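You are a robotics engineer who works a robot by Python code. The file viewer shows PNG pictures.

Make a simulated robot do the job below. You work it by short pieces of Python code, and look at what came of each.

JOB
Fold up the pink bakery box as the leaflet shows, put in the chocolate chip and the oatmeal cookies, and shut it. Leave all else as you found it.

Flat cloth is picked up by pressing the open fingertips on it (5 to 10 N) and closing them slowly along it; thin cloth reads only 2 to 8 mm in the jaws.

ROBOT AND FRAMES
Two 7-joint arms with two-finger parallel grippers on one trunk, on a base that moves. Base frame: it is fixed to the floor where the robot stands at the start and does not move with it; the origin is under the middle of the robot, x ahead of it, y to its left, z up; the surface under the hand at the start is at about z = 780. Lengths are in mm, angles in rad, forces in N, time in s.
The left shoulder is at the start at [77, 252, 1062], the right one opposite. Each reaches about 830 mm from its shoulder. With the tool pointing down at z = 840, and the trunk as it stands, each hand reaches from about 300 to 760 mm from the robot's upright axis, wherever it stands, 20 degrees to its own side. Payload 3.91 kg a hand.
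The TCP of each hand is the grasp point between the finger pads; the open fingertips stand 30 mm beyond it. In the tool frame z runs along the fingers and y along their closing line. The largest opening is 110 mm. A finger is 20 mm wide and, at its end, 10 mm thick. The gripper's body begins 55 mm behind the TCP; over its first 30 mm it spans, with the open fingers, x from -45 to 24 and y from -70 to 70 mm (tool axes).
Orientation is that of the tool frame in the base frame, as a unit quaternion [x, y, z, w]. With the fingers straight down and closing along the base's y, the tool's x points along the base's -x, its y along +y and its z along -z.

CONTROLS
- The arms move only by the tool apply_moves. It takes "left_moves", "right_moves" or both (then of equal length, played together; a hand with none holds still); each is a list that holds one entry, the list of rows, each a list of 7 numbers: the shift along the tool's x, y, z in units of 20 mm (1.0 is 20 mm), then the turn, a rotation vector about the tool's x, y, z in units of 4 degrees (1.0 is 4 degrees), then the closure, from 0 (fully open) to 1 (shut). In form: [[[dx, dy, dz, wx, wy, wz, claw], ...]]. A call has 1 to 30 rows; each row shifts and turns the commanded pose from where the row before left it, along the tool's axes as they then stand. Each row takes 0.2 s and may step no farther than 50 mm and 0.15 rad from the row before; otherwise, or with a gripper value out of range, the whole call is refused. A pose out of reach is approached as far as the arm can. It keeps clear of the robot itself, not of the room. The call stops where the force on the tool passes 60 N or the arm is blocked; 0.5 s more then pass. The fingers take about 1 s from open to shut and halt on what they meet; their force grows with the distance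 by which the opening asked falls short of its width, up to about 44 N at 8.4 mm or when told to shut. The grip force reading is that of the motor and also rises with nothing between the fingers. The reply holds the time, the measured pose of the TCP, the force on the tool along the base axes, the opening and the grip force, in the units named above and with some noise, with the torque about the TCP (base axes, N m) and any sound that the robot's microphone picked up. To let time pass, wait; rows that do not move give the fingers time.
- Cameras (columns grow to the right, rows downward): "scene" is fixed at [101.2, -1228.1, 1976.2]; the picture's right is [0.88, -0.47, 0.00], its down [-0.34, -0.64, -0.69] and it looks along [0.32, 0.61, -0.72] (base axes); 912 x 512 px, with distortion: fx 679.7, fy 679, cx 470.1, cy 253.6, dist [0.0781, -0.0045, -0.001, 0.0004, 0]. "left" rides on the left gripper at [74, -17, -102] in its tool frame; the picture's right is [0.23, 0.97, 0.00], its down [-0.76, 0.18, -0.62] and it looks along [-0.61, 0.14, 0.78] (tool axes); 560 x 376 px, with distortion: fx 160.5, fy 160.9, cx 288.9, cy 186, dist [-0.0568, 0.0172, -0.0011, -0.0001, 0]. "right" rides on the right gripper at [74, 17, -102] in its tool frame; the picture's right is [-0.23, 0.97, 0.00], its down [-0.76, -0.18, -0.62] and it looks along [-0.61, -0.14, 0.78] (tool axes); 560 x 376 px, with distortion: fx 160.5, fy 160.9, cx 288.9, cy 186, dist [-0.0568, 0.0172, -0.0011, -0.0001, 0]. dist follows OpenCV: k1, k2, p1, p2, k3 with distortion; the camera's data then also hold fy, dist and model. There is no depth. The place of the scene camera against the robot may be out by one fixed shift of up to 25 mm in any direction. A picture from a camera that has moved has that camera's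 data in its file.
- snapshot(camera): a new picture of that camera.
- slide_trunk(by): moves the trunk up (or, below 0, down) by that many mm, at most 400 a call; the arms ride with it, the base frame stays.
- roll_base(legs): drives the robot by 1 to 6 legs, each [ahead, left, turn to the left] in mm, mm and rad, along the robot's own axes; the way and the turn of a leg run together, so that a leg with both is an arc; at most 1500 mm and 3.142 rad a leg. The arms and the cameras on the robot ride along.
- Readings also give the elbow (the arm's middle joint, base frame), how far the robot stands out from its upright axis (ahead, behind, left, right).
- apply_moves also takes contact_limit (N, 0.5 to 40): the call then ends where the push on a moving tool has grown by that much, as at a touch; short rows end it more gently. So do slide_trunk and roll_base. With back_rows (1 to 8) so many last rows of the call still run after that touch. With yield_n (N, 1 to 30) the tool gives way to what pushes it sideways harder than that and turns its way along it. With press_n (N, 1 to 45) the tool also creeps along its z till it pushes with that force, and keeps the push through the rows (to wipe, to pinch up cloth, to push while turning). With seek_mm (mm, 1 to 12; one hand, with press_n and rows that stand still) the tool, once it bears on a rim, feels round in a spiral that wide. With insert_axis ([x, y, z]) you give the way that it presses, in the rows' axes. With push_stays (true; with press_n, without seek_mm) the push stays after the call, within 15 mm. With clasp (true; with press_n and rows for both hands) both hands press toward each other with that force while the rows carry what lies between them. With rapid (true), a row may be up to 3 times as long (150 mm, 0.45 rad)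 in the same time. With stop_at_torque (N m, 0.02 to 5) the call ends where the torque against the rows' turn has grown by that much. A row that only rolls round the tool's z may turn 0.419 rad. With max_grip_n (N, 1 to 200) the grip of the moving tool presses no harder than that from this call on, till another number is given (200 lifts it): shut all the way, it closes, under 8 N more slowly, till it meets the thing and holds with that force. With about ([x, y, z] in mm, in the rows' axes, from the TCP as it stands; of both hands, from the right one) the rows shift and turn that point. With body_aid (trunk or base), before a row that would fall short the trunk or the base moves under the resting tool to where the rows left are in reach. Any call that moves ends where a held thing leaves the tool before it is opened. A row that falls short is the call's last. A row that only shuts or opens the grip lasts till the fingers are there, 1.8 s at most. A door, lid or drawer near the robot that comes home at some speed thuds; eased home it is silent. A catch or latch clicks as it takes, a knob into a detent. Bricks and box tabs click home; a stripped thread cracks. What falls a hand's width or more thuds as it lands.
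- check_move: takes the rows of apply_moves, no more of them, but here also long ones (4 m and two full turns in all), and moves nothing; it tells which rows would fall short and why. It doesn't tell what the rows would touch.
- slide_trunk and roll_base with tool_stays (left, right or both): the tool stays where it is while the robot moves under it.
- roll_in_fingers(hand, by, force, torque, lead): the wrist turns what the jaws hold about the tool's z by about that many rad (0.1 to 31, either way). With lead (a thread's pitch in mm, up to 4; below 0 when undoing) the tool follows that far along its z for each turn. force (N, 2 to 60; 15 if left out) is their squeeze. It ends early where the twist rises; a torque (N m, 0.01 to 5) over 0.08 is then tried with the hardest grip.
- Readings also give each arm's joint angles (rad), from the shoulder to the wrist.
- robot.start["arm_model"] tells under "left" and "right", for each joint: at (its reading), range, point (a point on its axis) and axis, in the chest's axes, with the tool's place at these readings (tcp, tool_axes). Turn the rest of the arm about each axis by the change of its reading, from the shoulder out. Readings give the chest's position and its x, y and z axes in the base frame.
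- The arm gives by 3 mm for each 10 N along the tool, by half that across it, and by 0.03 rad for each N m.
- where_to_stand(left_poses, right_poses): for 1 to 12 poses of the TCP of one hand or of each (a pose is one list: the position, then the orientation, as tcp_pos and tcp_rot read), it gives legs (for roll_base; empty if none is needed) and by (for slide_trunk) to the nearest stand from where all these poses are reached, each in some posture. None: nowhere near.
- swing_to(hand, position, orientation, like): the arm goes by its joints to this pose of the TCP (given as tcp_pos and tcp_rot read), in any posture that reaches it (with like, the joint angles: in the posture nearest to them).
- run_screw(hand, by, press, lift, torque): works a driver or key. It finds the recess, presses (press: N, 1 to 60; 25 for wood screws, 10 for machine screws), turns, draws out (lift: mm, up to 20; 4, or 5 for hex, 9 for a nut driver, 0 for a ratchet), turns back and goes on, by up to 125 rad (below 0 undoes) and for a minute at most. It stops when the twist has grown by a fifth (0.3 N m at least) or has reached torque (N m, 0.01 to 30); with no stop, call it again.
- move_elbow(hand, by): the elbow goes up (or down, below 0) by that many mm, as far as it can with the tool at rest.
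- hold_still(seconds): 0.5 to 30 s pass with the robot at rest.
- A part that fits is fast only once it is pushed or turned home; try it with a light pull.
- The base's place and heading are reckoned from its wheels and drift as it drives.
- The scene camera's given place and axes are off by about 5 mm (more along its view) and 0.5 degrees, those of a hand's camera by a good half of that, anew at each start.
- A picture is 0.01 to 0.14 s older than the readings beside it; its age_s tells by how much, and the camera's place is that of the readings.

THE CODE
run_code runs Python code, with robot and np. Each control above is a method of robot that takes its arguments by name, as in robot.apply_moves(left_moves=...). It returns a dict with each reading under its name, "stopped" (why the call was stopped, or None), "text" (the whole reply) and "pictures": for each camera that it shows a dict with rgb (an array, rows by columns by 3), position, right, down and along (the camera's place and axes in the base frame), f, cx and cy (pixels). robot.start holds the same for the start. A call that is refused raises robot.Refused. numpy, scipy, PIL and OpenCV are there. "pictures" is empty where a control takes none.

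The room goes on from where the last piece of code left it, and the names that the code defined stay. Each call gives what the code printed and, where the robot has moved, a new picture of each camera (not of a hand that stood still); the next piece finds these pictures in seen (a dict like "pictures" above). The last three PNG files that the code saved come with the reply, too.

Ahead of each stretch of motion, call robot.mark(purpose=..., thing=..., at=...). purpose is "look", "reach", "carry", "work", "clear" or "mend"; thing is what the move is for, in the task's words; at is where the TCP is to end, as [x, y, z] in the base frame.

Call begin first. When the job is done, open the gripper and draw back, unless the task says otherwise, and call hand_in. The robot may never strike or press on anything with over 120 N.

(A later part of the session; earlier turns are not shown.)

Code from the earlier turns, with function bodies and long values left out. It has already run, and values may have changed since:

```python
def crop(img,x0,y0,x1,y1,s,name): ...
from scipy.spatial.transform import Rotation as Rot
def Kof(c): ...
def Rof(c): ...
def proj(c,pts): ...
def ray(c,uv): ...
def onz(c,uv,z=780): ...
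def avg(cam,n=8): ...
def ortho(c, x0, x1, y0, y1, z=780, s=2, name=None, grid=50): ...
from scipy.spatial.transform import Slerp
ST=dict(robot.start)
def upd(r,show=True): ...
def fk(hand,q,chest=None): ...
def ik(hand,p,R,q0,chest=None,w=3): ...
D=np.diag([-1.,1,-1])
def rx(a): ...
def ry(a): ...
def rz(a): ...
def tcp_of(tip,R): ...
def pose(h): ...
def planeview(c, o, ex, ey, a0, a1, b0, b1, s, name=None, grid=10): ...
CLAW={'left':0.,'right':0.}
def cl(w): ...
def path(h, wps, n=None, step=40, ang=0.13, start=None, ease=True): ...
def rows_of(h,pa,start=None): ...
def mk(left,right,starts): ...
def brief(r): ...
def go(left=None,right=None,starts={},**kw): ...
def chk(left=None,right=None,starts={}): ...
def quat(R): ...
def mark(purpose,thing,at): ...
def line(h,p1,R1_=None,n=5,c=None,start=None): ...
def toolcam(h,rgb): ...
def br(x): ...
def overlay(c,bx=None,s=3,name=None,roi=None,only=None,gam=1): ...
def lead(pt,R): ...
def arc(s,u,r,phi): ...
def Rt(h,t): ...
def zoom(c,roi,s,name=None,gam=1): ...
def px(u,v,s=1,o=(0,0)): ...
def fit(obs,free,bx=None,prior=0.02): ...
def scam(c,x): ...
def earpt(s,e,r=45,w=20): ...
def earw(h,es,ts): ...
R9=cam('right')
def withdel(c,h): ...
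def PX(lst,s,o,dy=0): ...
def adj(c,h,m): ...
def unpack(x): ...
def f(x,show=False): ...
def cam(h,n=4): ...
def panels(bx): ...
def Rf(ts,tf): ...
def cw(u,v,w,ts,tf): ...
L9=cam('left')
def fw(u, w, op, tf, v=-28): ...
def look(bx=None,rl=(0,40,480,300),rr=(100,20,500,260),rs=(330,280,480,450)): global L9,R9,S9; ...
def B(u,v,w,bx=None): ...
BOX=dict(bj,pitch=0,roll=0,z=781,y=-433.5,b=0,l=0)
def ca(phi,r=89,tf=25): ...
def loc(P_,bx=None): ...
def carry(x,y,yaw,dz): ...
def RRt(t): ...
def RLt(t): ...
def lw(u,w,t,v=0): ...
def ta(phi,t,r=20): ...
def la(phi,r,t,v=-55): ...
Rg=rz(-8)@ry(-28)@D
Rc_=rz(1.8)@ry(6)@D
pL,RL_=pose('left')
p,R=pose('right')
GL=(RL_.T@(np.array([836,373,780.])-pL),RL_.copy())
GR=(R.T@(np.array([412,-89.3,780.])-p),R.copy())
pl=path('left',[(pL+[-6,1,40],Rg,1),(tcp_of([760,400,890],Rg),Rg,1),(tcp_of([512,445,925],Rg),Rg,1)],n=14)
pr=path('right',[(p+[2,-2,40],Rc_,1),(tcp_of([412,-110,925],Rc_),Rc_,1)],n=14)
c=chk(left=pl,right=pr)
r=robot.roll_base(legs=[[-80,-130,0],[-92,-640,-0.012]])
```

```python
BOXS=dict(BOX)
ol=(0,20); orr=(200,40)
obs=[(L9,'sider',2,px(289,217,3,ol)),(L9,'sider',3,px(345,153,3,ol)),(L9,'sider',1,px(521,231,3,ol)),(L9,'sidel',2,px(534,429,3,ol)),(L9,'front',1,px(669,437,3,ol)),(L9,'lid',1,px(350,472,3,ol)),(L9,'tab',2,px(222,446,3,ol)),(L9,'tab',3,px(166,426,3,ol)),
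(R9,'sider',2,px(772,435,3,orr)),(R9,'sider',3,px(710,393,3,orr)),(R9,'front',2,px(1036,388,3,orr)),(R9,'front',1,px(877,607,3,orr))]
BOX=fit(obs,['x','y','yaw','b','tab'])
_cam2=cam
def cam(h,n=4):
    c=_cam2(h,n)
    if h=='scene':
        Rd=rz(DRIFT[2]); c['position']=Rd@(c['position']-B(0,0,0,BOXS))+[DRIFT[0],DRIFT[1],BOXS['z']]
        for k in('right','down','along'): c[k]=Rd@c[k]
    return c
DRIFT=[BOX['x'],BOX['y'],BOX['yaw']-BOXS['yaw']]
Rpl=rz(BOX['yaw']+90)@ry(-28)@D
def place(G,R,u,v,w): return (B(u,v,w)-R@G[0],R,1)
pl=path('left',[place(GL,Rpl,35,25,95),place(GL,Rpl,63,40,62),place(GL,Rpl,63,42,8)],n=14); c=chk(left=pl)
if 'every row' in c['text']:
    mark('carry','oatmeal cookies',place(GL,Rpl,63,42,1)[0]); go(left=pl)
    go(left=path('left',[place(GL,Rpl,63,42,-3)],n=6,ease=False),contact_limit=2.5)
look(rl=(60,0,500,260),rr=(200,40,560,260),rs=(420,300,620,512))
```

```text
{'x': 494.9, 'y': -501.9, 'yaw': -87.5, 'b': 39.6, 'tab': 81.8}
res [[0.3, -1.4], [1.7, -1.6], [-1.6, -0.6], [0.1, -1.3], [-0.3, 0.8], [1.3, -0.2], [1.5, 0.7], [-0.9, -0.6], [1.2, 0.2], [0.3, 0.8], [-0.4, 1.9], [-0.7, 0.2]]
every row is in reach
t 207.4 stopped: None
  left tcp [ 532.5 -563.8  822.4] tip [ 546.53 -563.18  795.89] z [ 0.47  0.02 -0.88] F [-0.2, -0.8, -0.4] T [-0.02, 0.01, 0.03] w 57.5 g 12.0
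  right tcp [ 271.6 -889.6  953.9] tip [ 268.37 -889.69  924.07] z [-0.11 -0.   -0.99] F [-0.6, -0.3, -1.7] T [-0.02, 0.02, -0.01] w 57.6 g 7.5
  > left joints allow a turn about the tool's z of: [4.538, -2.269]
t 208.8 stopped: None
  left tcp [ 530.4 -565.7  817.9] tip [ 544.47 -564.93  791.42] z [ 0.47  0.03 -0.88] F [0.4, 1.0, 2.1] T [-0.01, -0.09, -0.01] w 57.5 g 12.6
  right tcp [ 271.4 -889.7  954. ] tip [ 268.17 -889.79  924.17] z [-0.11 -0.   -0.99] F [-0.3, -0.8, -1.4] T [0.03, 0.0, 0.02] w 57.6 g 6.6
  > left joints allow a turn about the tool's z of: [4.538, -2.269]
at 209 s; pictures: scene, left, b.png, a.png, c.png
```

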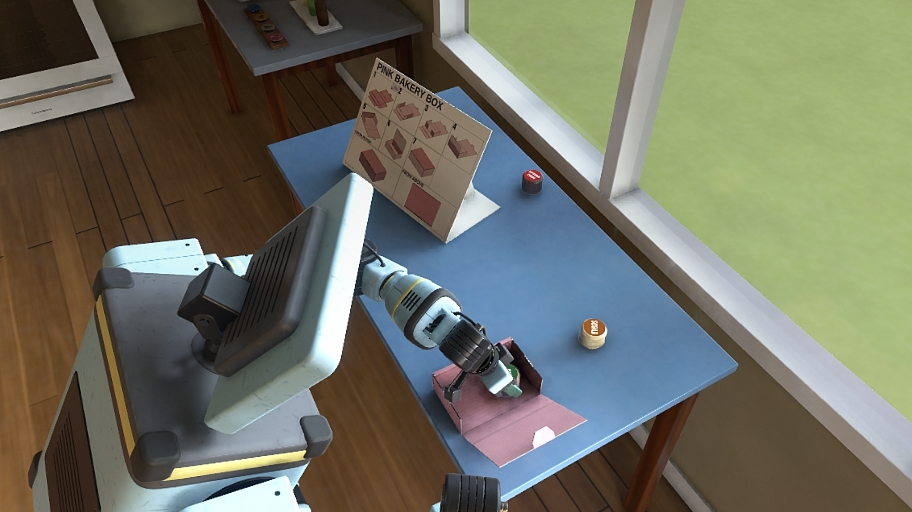

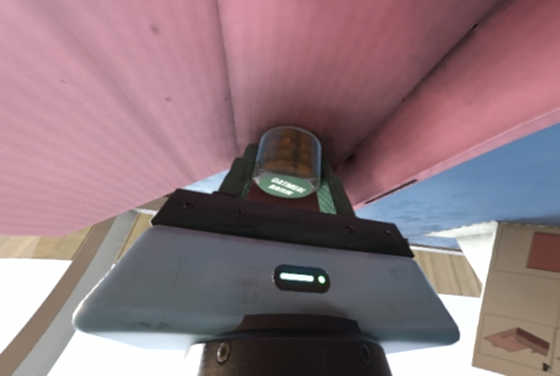

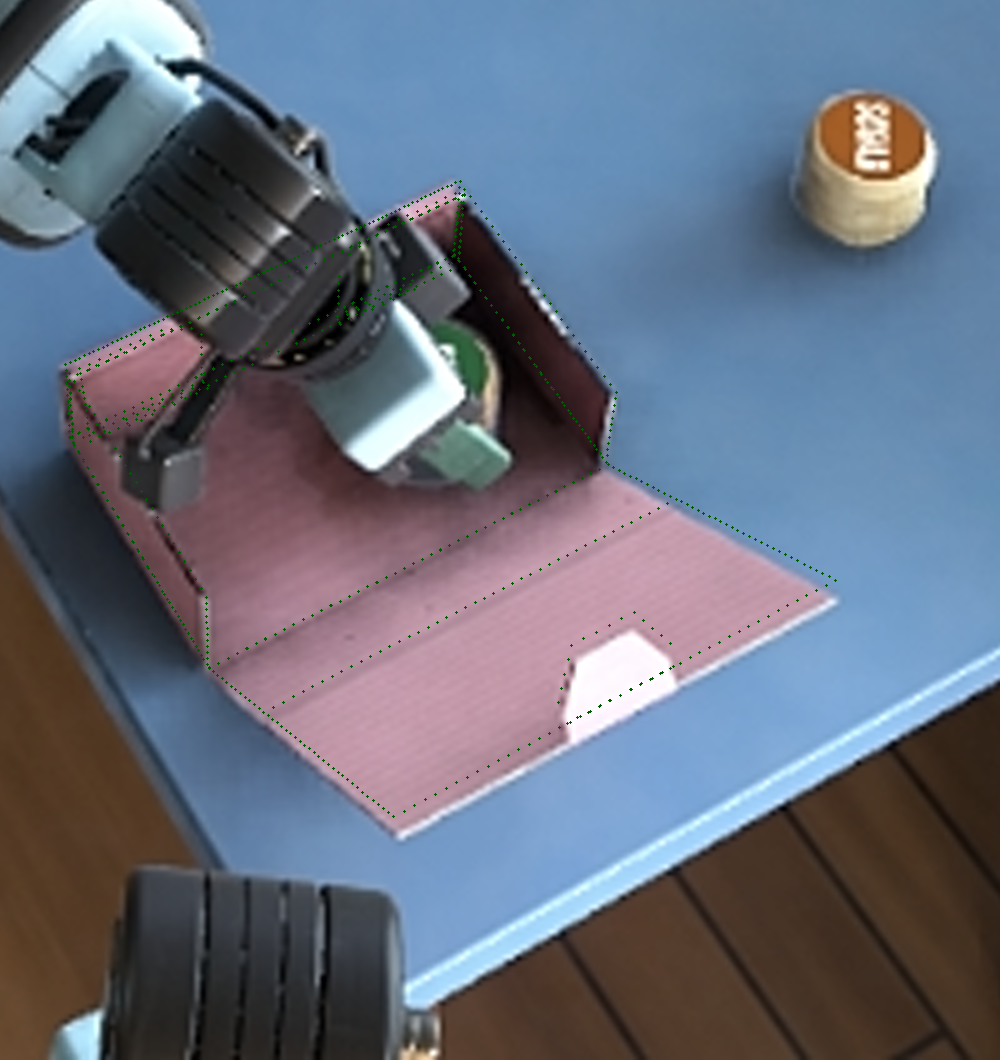

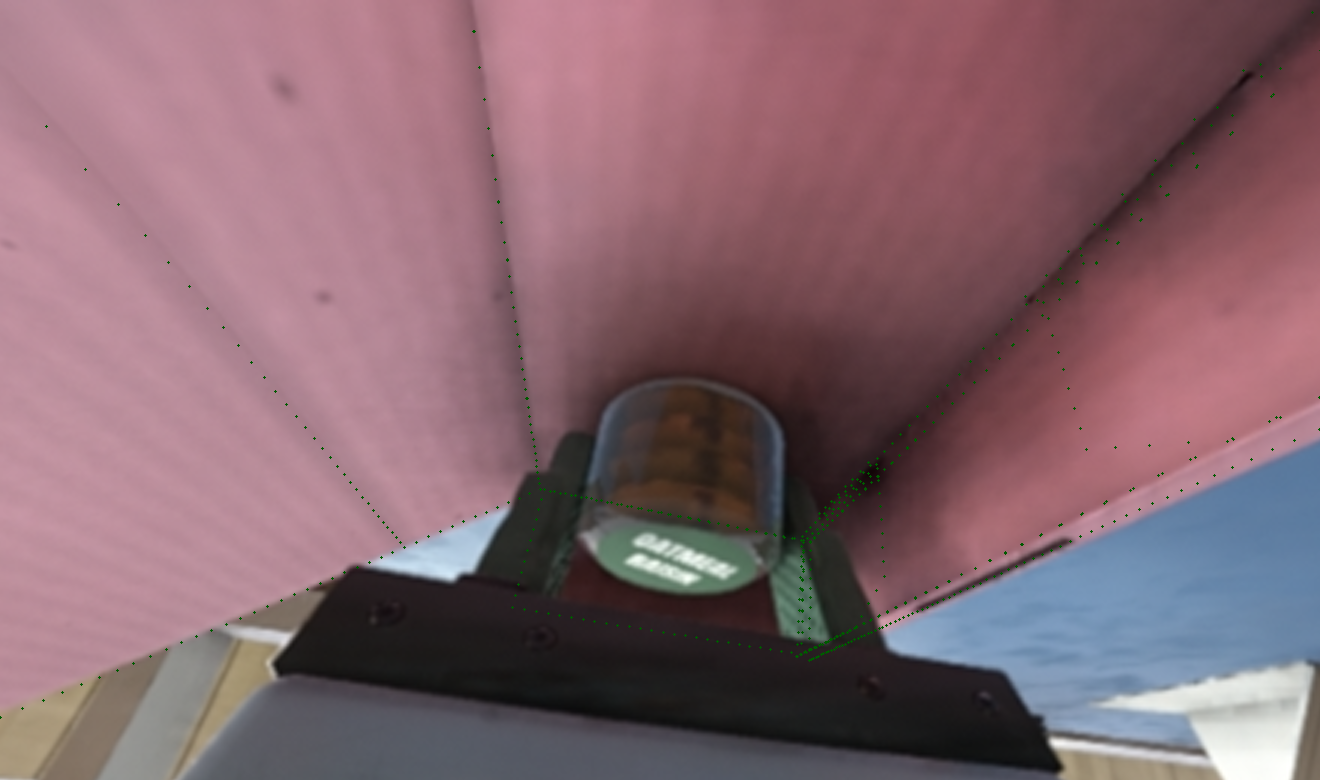

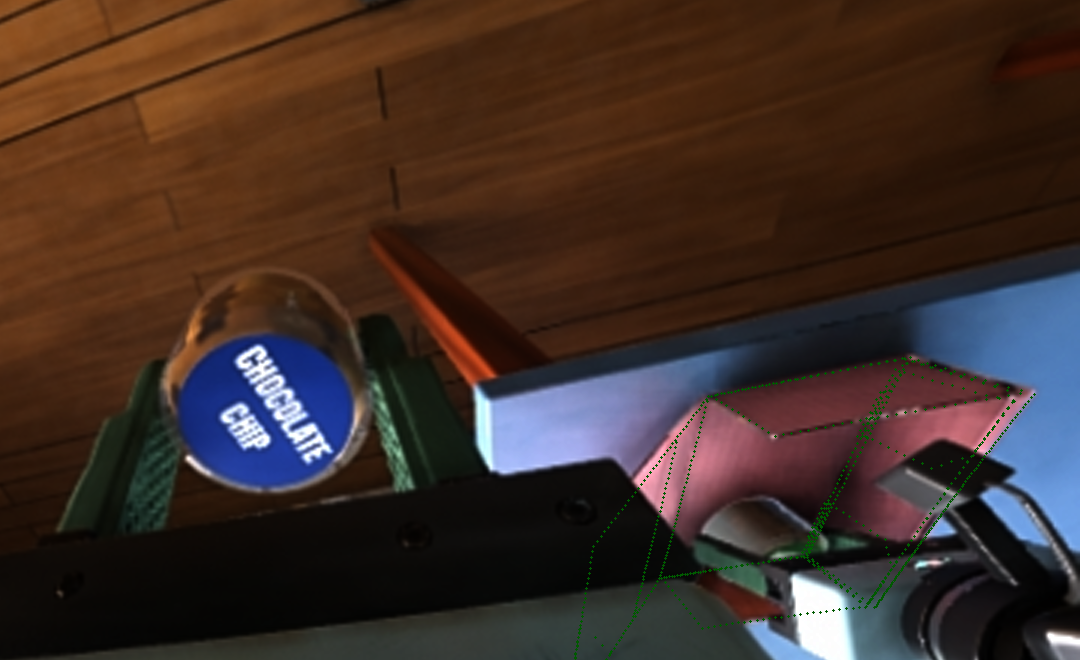

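```python
def RD(t,f=0): return rz(BOX['yaw']+90)@rx(-t)@ry(-f)@D
def lc(u,w,t=30,v=0):
    # left hand: the closed fingertip's edge nearest the box at (u,v,w)
    R=RD(t); return (B(u,v,w)+10*R[:,1]-30*R[:,2],R,1)
pL,RL_=pose('left'); cmdL=(pL-[0,0,2.],RL_)
CLAW['left']=cl(70)
pl=[(pL,RL_,cl(70))]+path('left',[(pL+[-6,0,40],RL_,cl(70)),(pL+[-15,8,72],RL_,cl(70)),(lc(-50,85,20)[0],RD(20,8),cl(20)),lc(-75,62)],n=13)
c=chk(left=pl,starts={'left':cmdL})
Rpr=rz(BOX['yaw']+90)@ry(6)@D
if 'every row' in c['text']:
    mark('clear','oatmeal cookies',pl[-1][0]); go(left=pl,starts={'left':cmdL})
    pr=path('right',[place(GR,Rpr,160,-130,135),place(GR,Rpr,70,-52,95),place(GR,Rpr,63,-42,60),place(GR,Rpr,63,-42,7)],n=16); c=chk(right=pr)
    if 'every row' in c['text']:
        mark('carry','chocolate chip cookies',place(GR,Rpr,63,-42,1)[0]); go(right=pr)
        go(right=path('right',[place(GR,Rpr,63,-42,-2)],n=5,ease=False),contact_limit=2.5)
look(rl=(60,0,500,260),rr=(60,0,500,260),rs=(420,300,620,512))
```

```text
every row is in reach
t 212.1 stopped: None
  left tcp [ 490.5 -402.4  863.5] tip [ 491.09 -417.51  837.59] z [ 0.02 -0.5  -0.86] F [-0.2, -0.3, 0.1] T [-0.02, 0.01, -0.03] w 34.5 g 0.2
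  right tcp [ 271.5 -889.7  954. ] tip [ 268.27 -889.79  924.17] z [-0.11 -0.   -0.99] F [0.7, -0.9, 0.4] T [0.04, 0.0, 0.01] w 57.6 g 7.3
  > left joints allow a turn about the tool's z of: [3.84, -2.094]
every row is in reach
t 215.9 stopped: None
  left tcp [ 490.7 -402.8  863.5] tip [ 491.35 -417.91  837.59] z [ 0.02 -0.5  -0.86] F [-0.5, 0.3, 0.0] T [0.01, 0.03, -0.01] w 0.0 g 20.6
  right tcp [ 460.  -567.8  825.4] tip [ 457.01 -567.92  795.55] z [-0.1 -0.  -1. ] F [0.2, 0.3, -0.5] T [0.02, -0.03, 0.02] w 57.6 g 6.7
  > right joints allow a turn about the tool's z of: [1.745, -4.189]
t 217.6 stopped: stopped in row 5 (right hand): the force on the tool changed by as much as was asked; the commanded pose now lies on the row's line, as far along as the tool got
  left tcp [ 490.6 -402.8  863.4] tip [ 491.25 -417.91  837.49] z [ 0.02 -0.5  -0.86] F [0.4, 0.2, 1.0] T [0.02, -0.04, 0.02] w 0.0 g 21.2
  right tcp [ 458.9 -565.9  820.9] tip [ 455.91 -566.02  791.05] z [-0.1 -0.  -1. ] F [-1.0, 0.1, -0.5] T [0.01, 0.02, 0.0] w 57.6 g 7.2
  > right joints allow a turn about the tool's z of: [1.745, -4.189]
  > stopped in row 5 (right hand): the force on the tool changed by as much as was asked; the commanded pose now lies on the row's line, as far along as the tool got
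at 218 s; pictures: scene, right, left, b.png, a.png, c.png
```

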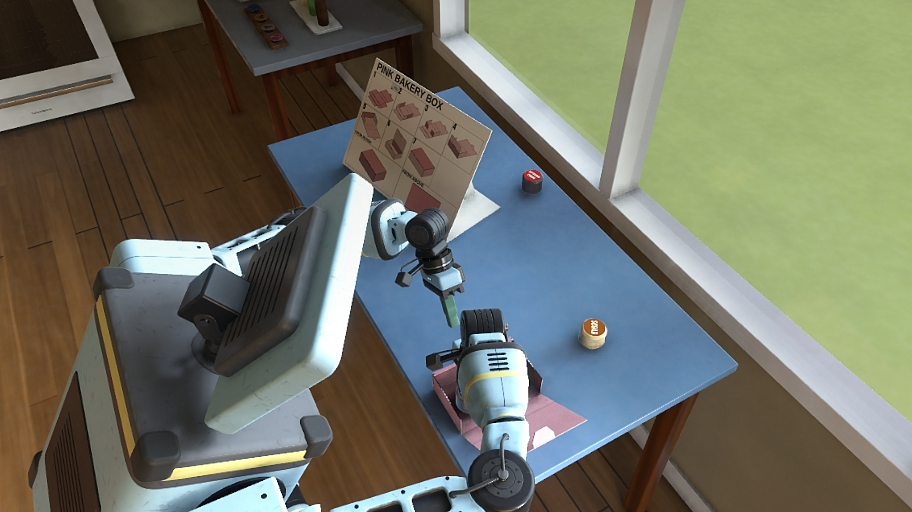

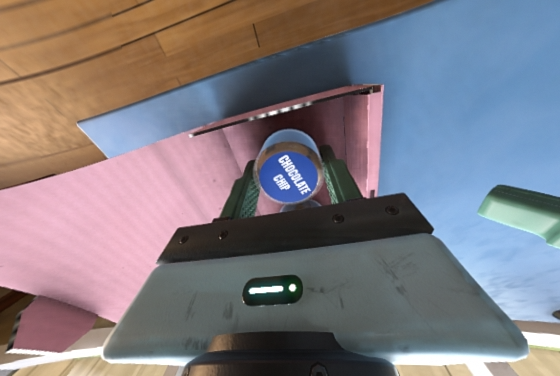

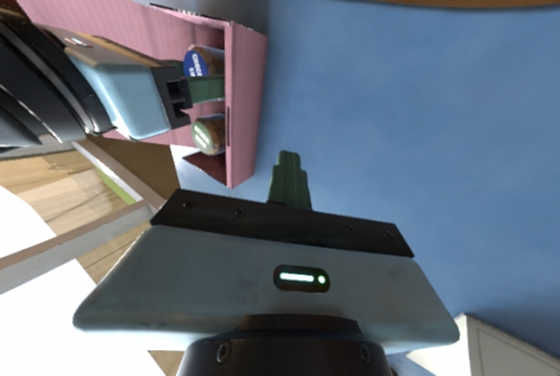

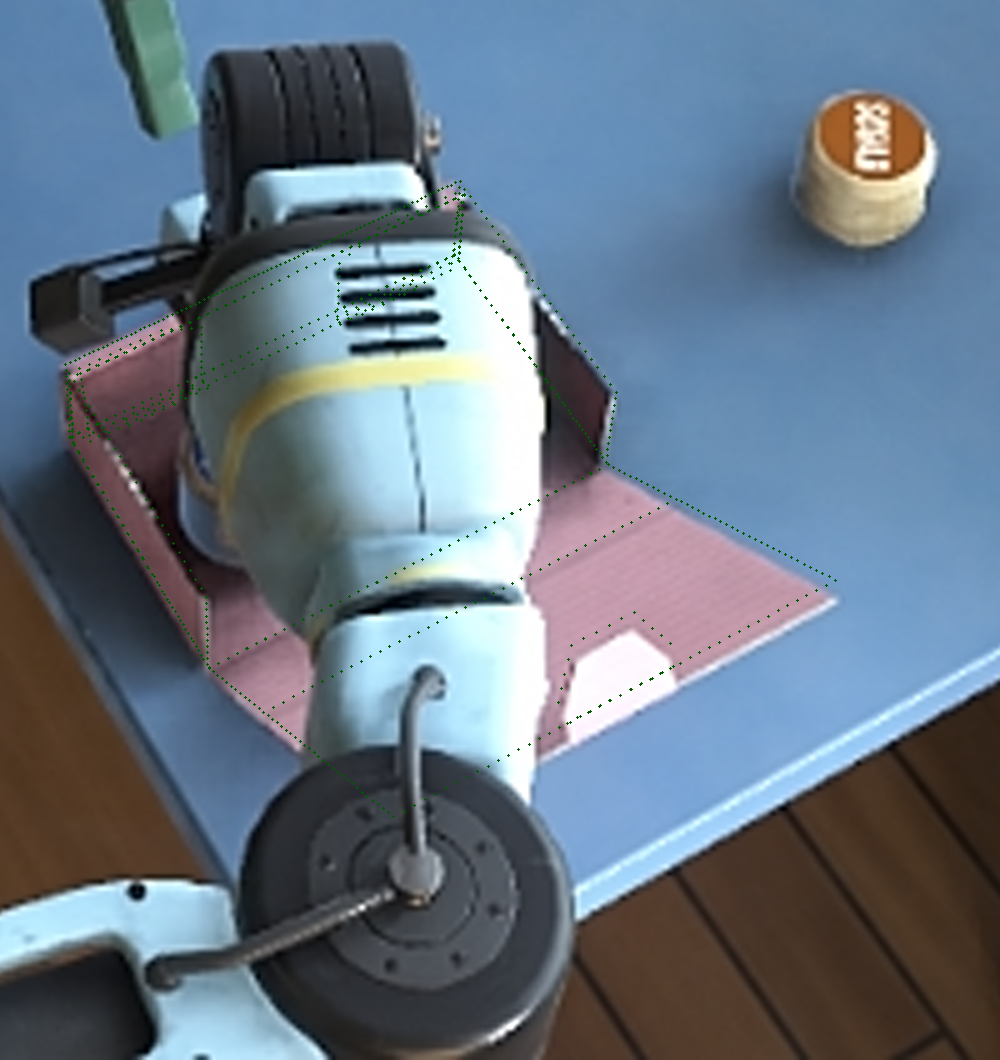

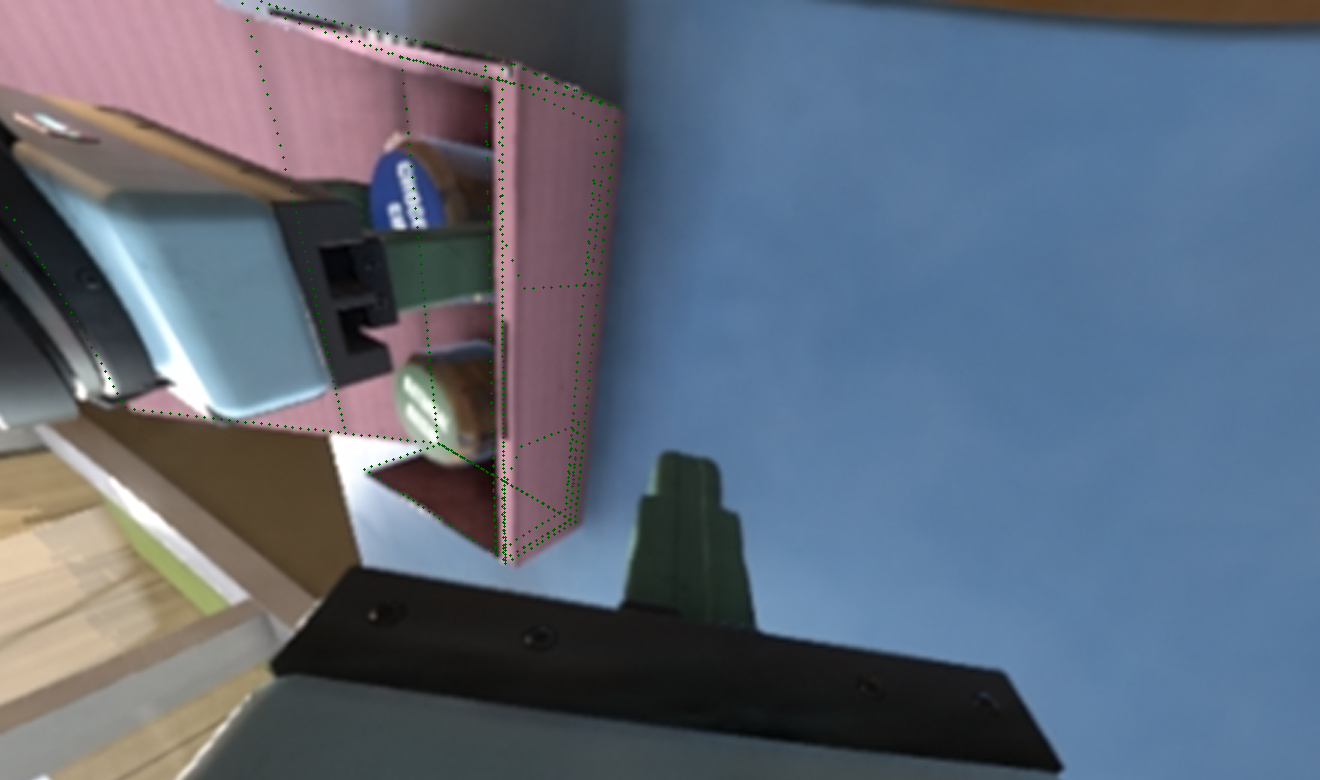

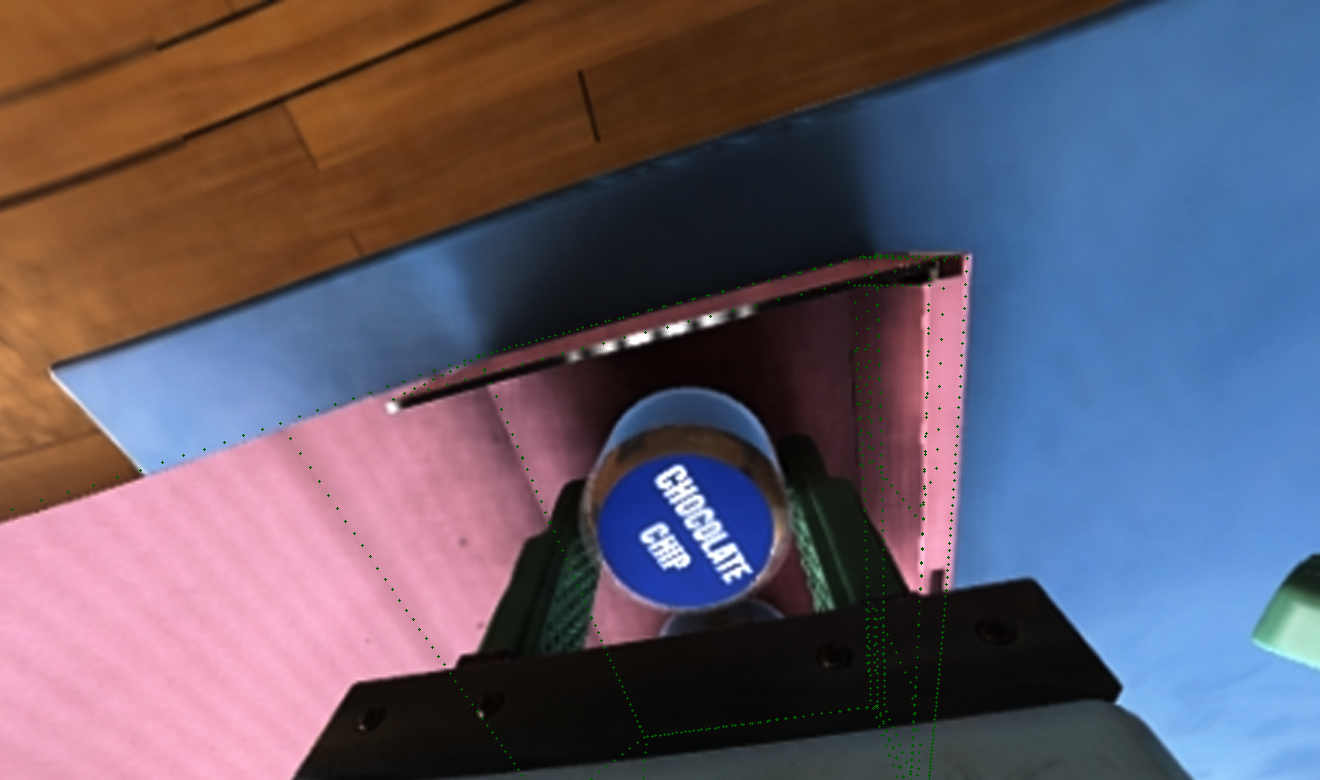

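```python
BOX.update(y=-501.3,b=37.5,tab=88)
p,R=pose('right'); CLAW['right']=cl(70); C60=cl(62)
def lw(u,w,t,v=0): return (lead(B(u,v,w),RRt(t)),RRt(t),C60)
Rmid=Slerp([0,1],Rot.from_matrix([R,RRt(38)]))(0.6).as_matrix()
pr=[(p,R,cl(70))]+path('right',[(p+[2,0,35],R,cl(70)),(p+[3,-5,70],R,cl(70)),(tcp_of(B(190,-15,158),Rmid),Rmid,C60),lw(272,135,38),lw(268,92,38),la(32,156,38,0)],n=25)
pL,RL_=pose('left'); pl=[(pL,RL_,1)]*12+path('left',[lc(-5,40)],n=10)
c=chk(left=pl,right=pr)
if 'every row' in c['text']:
    mark('reach','lid of the box',pr[-1][0]); go(left=pl,right=pr)
look(rl=(60,0,500,260),rr=(60,60,500,260),rs=(420,300,620,512))
```

```text
every row is in reach
t 223.3 stopped: None
  left tcp [ 492.7 -472.1  841.3] tip [ 493.35 -487.21  815.39] z [ 0.02 -0.5  -0.86] F [-0.3, 0.0, 0.3] T [-0.05, 0.0, -0.01] w 0.0 g 20.4
  right tcp [ 510.  -775.4  878.2] tip [ 508.86 -757.    854.53] z [-0.04  0.61 -0.79] F [0.4, -0.7, 0.6] T [-0.01, 0.04, 0.0] w 63.8 g 0.0
  > left joints allow a turn about the tool's z of: [3.84, -2.094]
  > right joints allow a turn about the tool's z of: [4.189, -1.92]
at 223 s; pictures: scene, right, left, b.png, a.png, c.png
```

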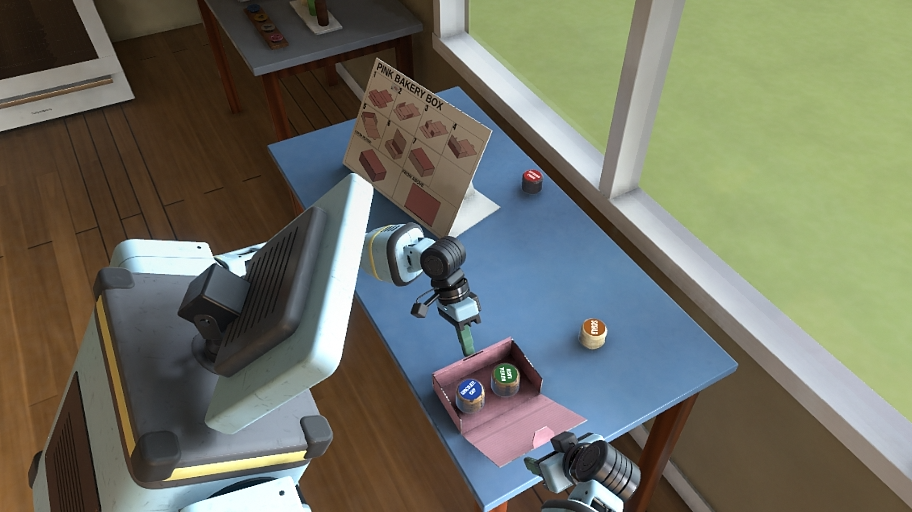

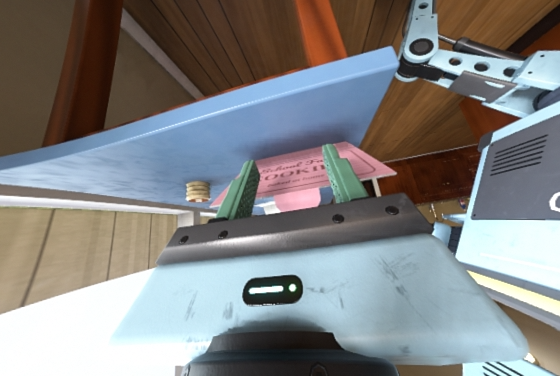

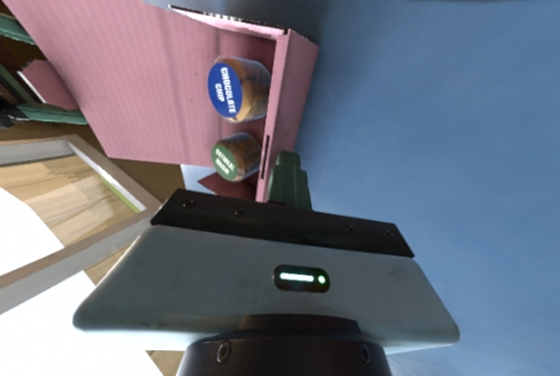

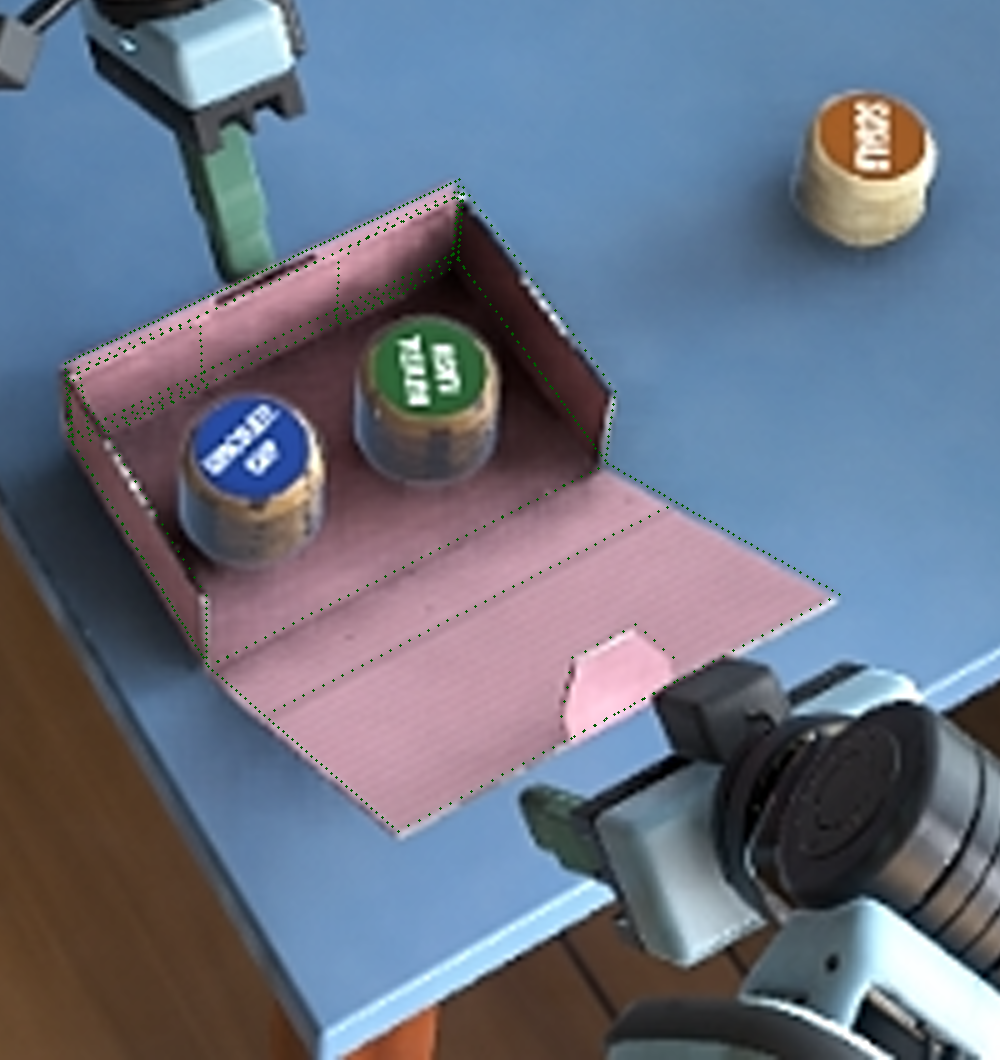

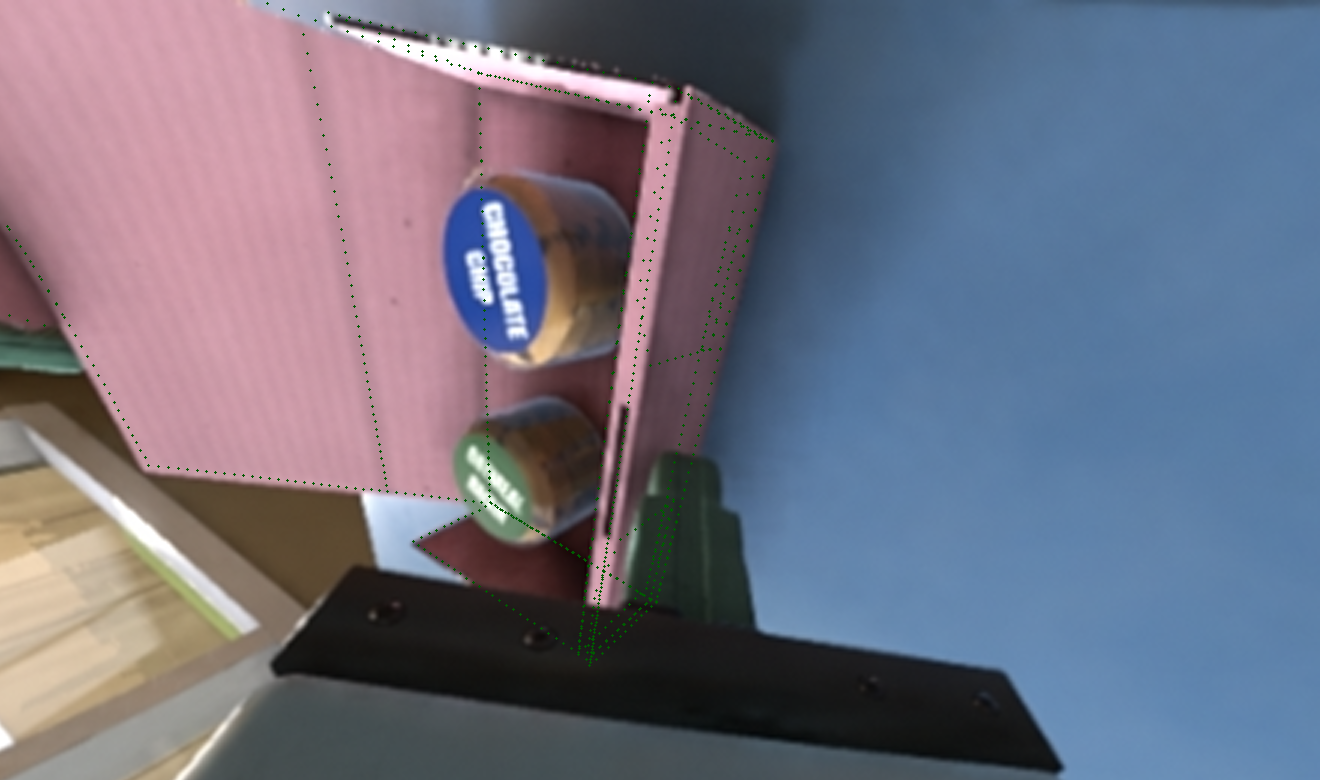

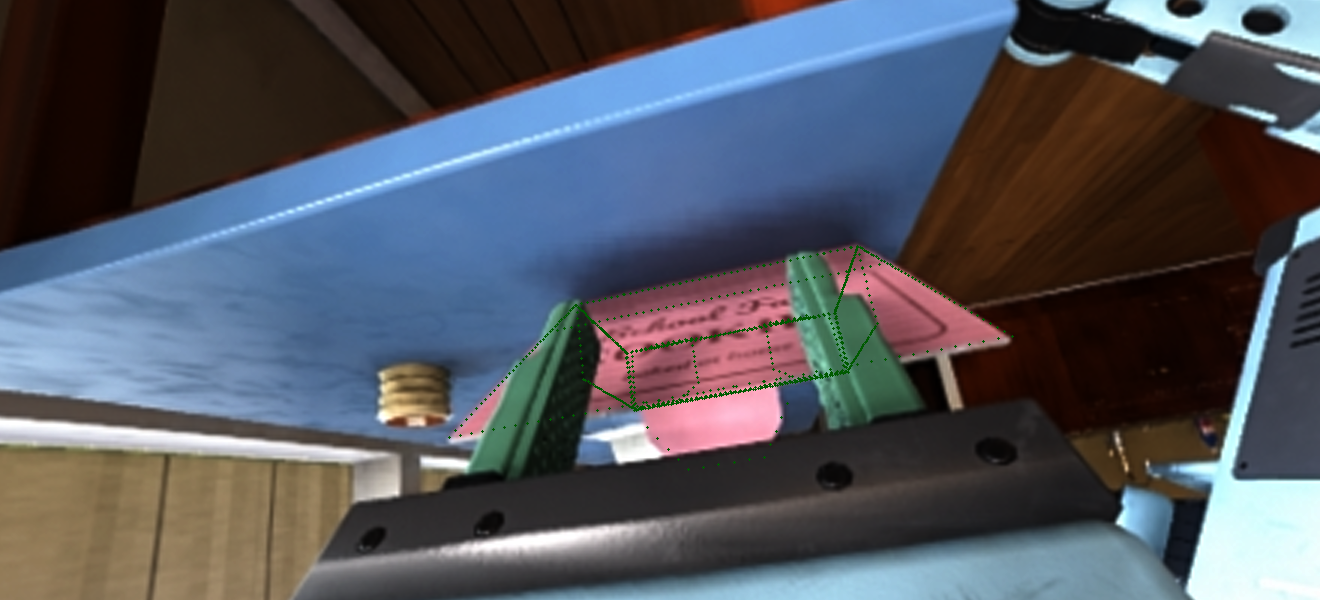

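```python
def lidpt(t0,t1,d,off=1.2):
    a,e=np.radians(t0),np.radians(t0+t1)
    return 116.5+54.5*np.cos(a)+d*np.cos(e)+off*np.sin(e), 54.5*np.sin(a)+d*np.sin(e)-off*np.cos(e)
def ld(t0,t1,d,t,du=0):
    u,w=lidpt(t0,t1,d); return lw(u+du,w,t)
w=[la(42,154,38,0),ld(50,14,96,38),ld(63,26,90,36),ld(77,37,86,32),ld(88,46,85,26,-1),ld(90,55,85,23,-2),ld(90,64,85,20,-2)]
pr=path('right',w,n=20); c=chk(right=pr)
if 'every row' in c['text']:
    mark('work','lid of the box',pr[-1][0]); go(right=pr)
BOX.update(b=90,l=64); look(rl=(140,0,400,220),rr=(60,0,500,260),rs=(420,300,620,512))
```

```text
every row is in reach
t 227.9 stopped: None
  left tcp [ 492.7 -471.9  841.2] tip [ 493.34 -486.96  815.26] z [ 0.02 -0.5  -0.86] F [0.5, 0.8, -0.6] T [0.06, 0.03, 0.01] w 0.0 g 20.6
  right tcp [ 496.6 -558.9  900.7] tip [ 496.13 -548.63  872.52] z [-0.02  0.34 -0.94] F [0.5, 0.2, 0.8] T [0.04, 0.02, -0.02] w 63.8 g 0.0
  > right joints allow a turn about the tool's z of: [3.491, -2.443]
at 228 s; pictures: scene, right, b.png, a.png, c.png
```

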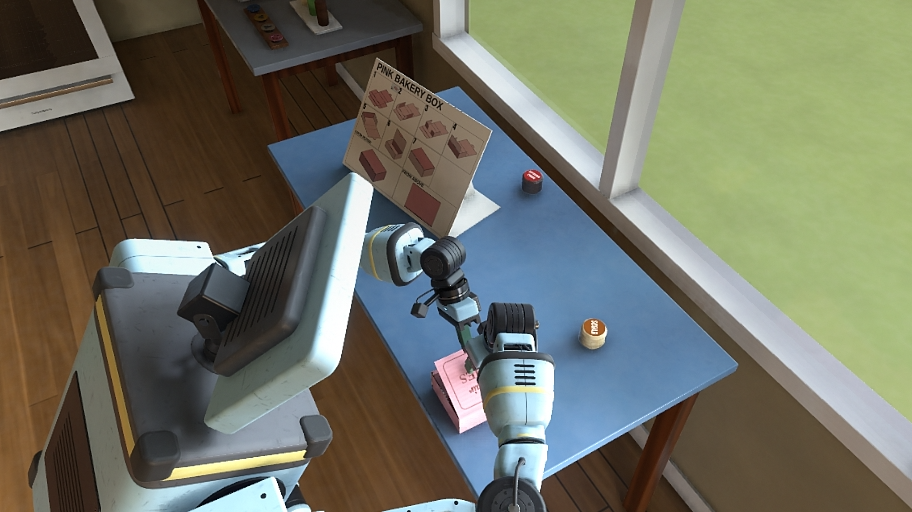

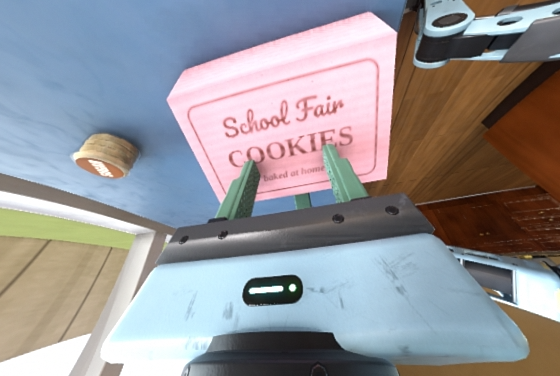

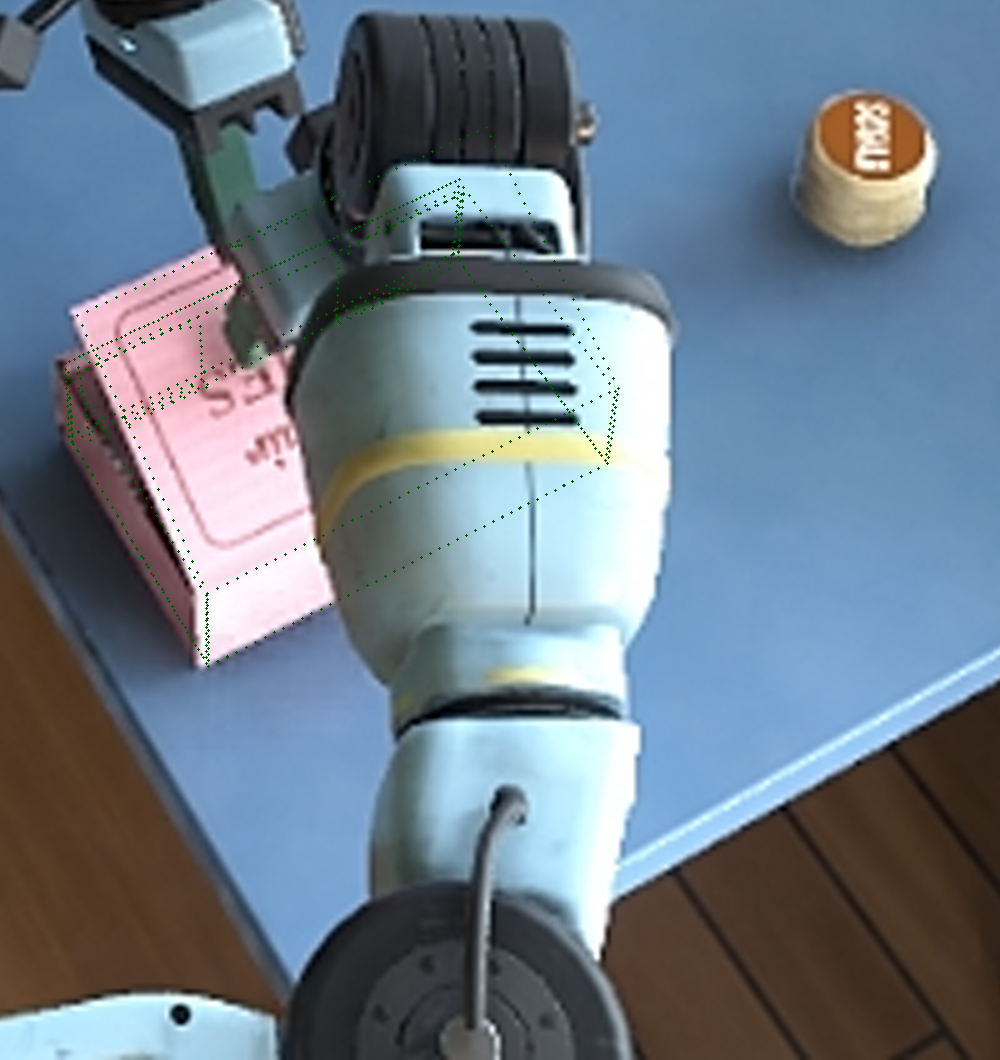

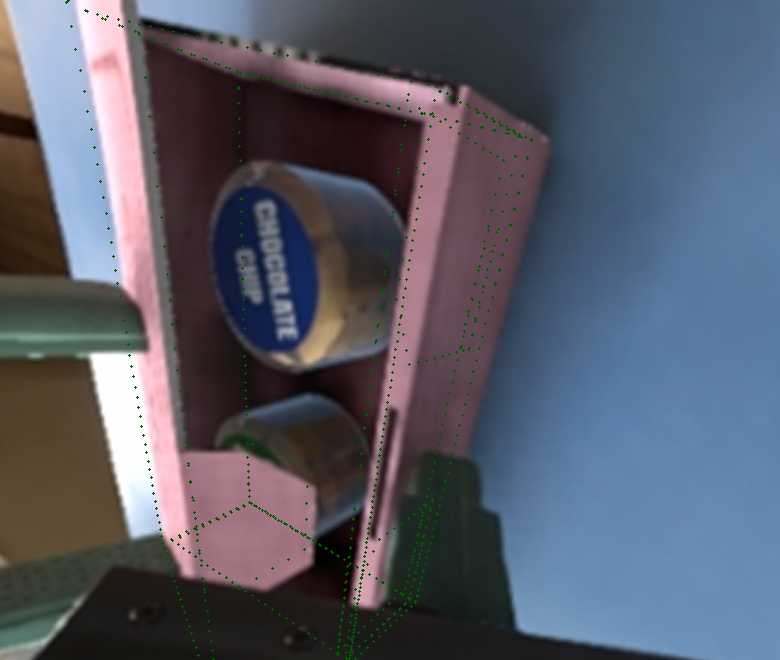

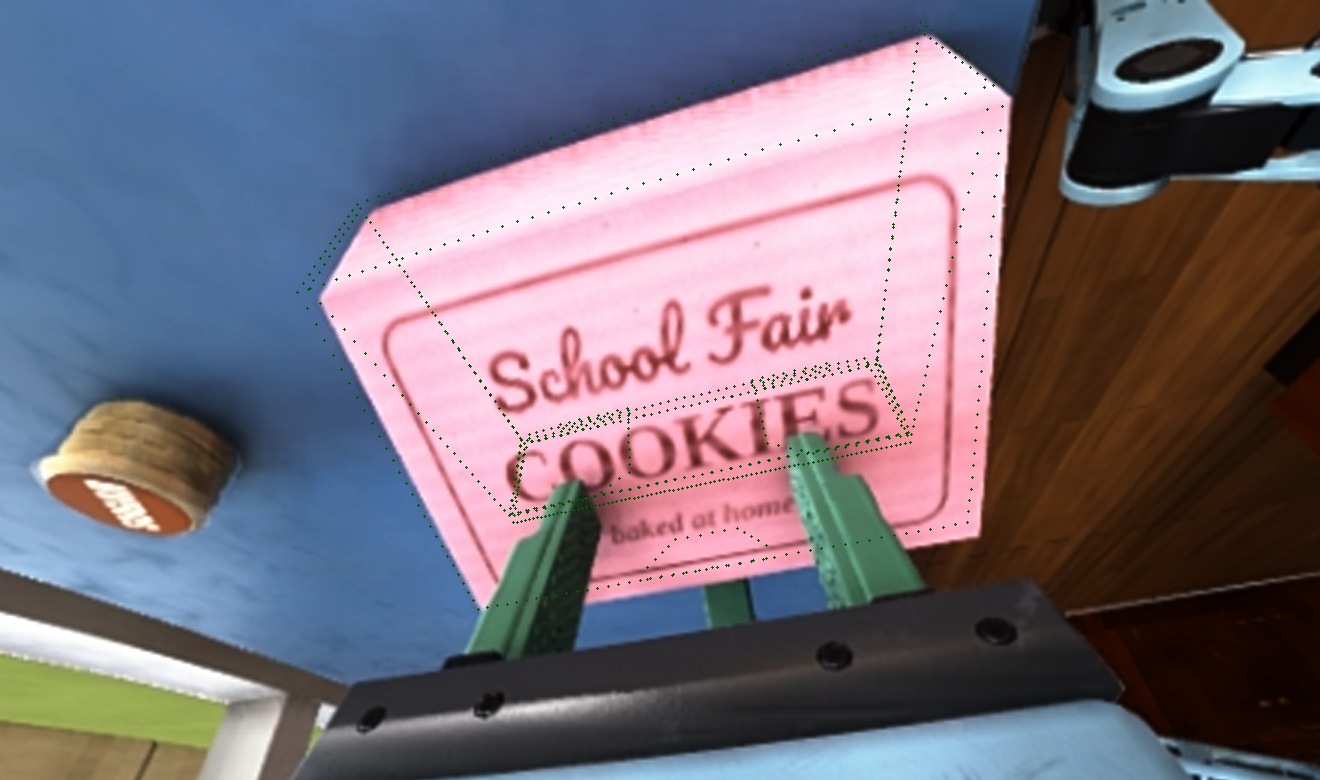

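```python
L9=cam('left',8); zoom(L9,(185,125,305,210),10,'a.png',gam=0.9);
```

```text
at 228 s; pictures: a.png
```

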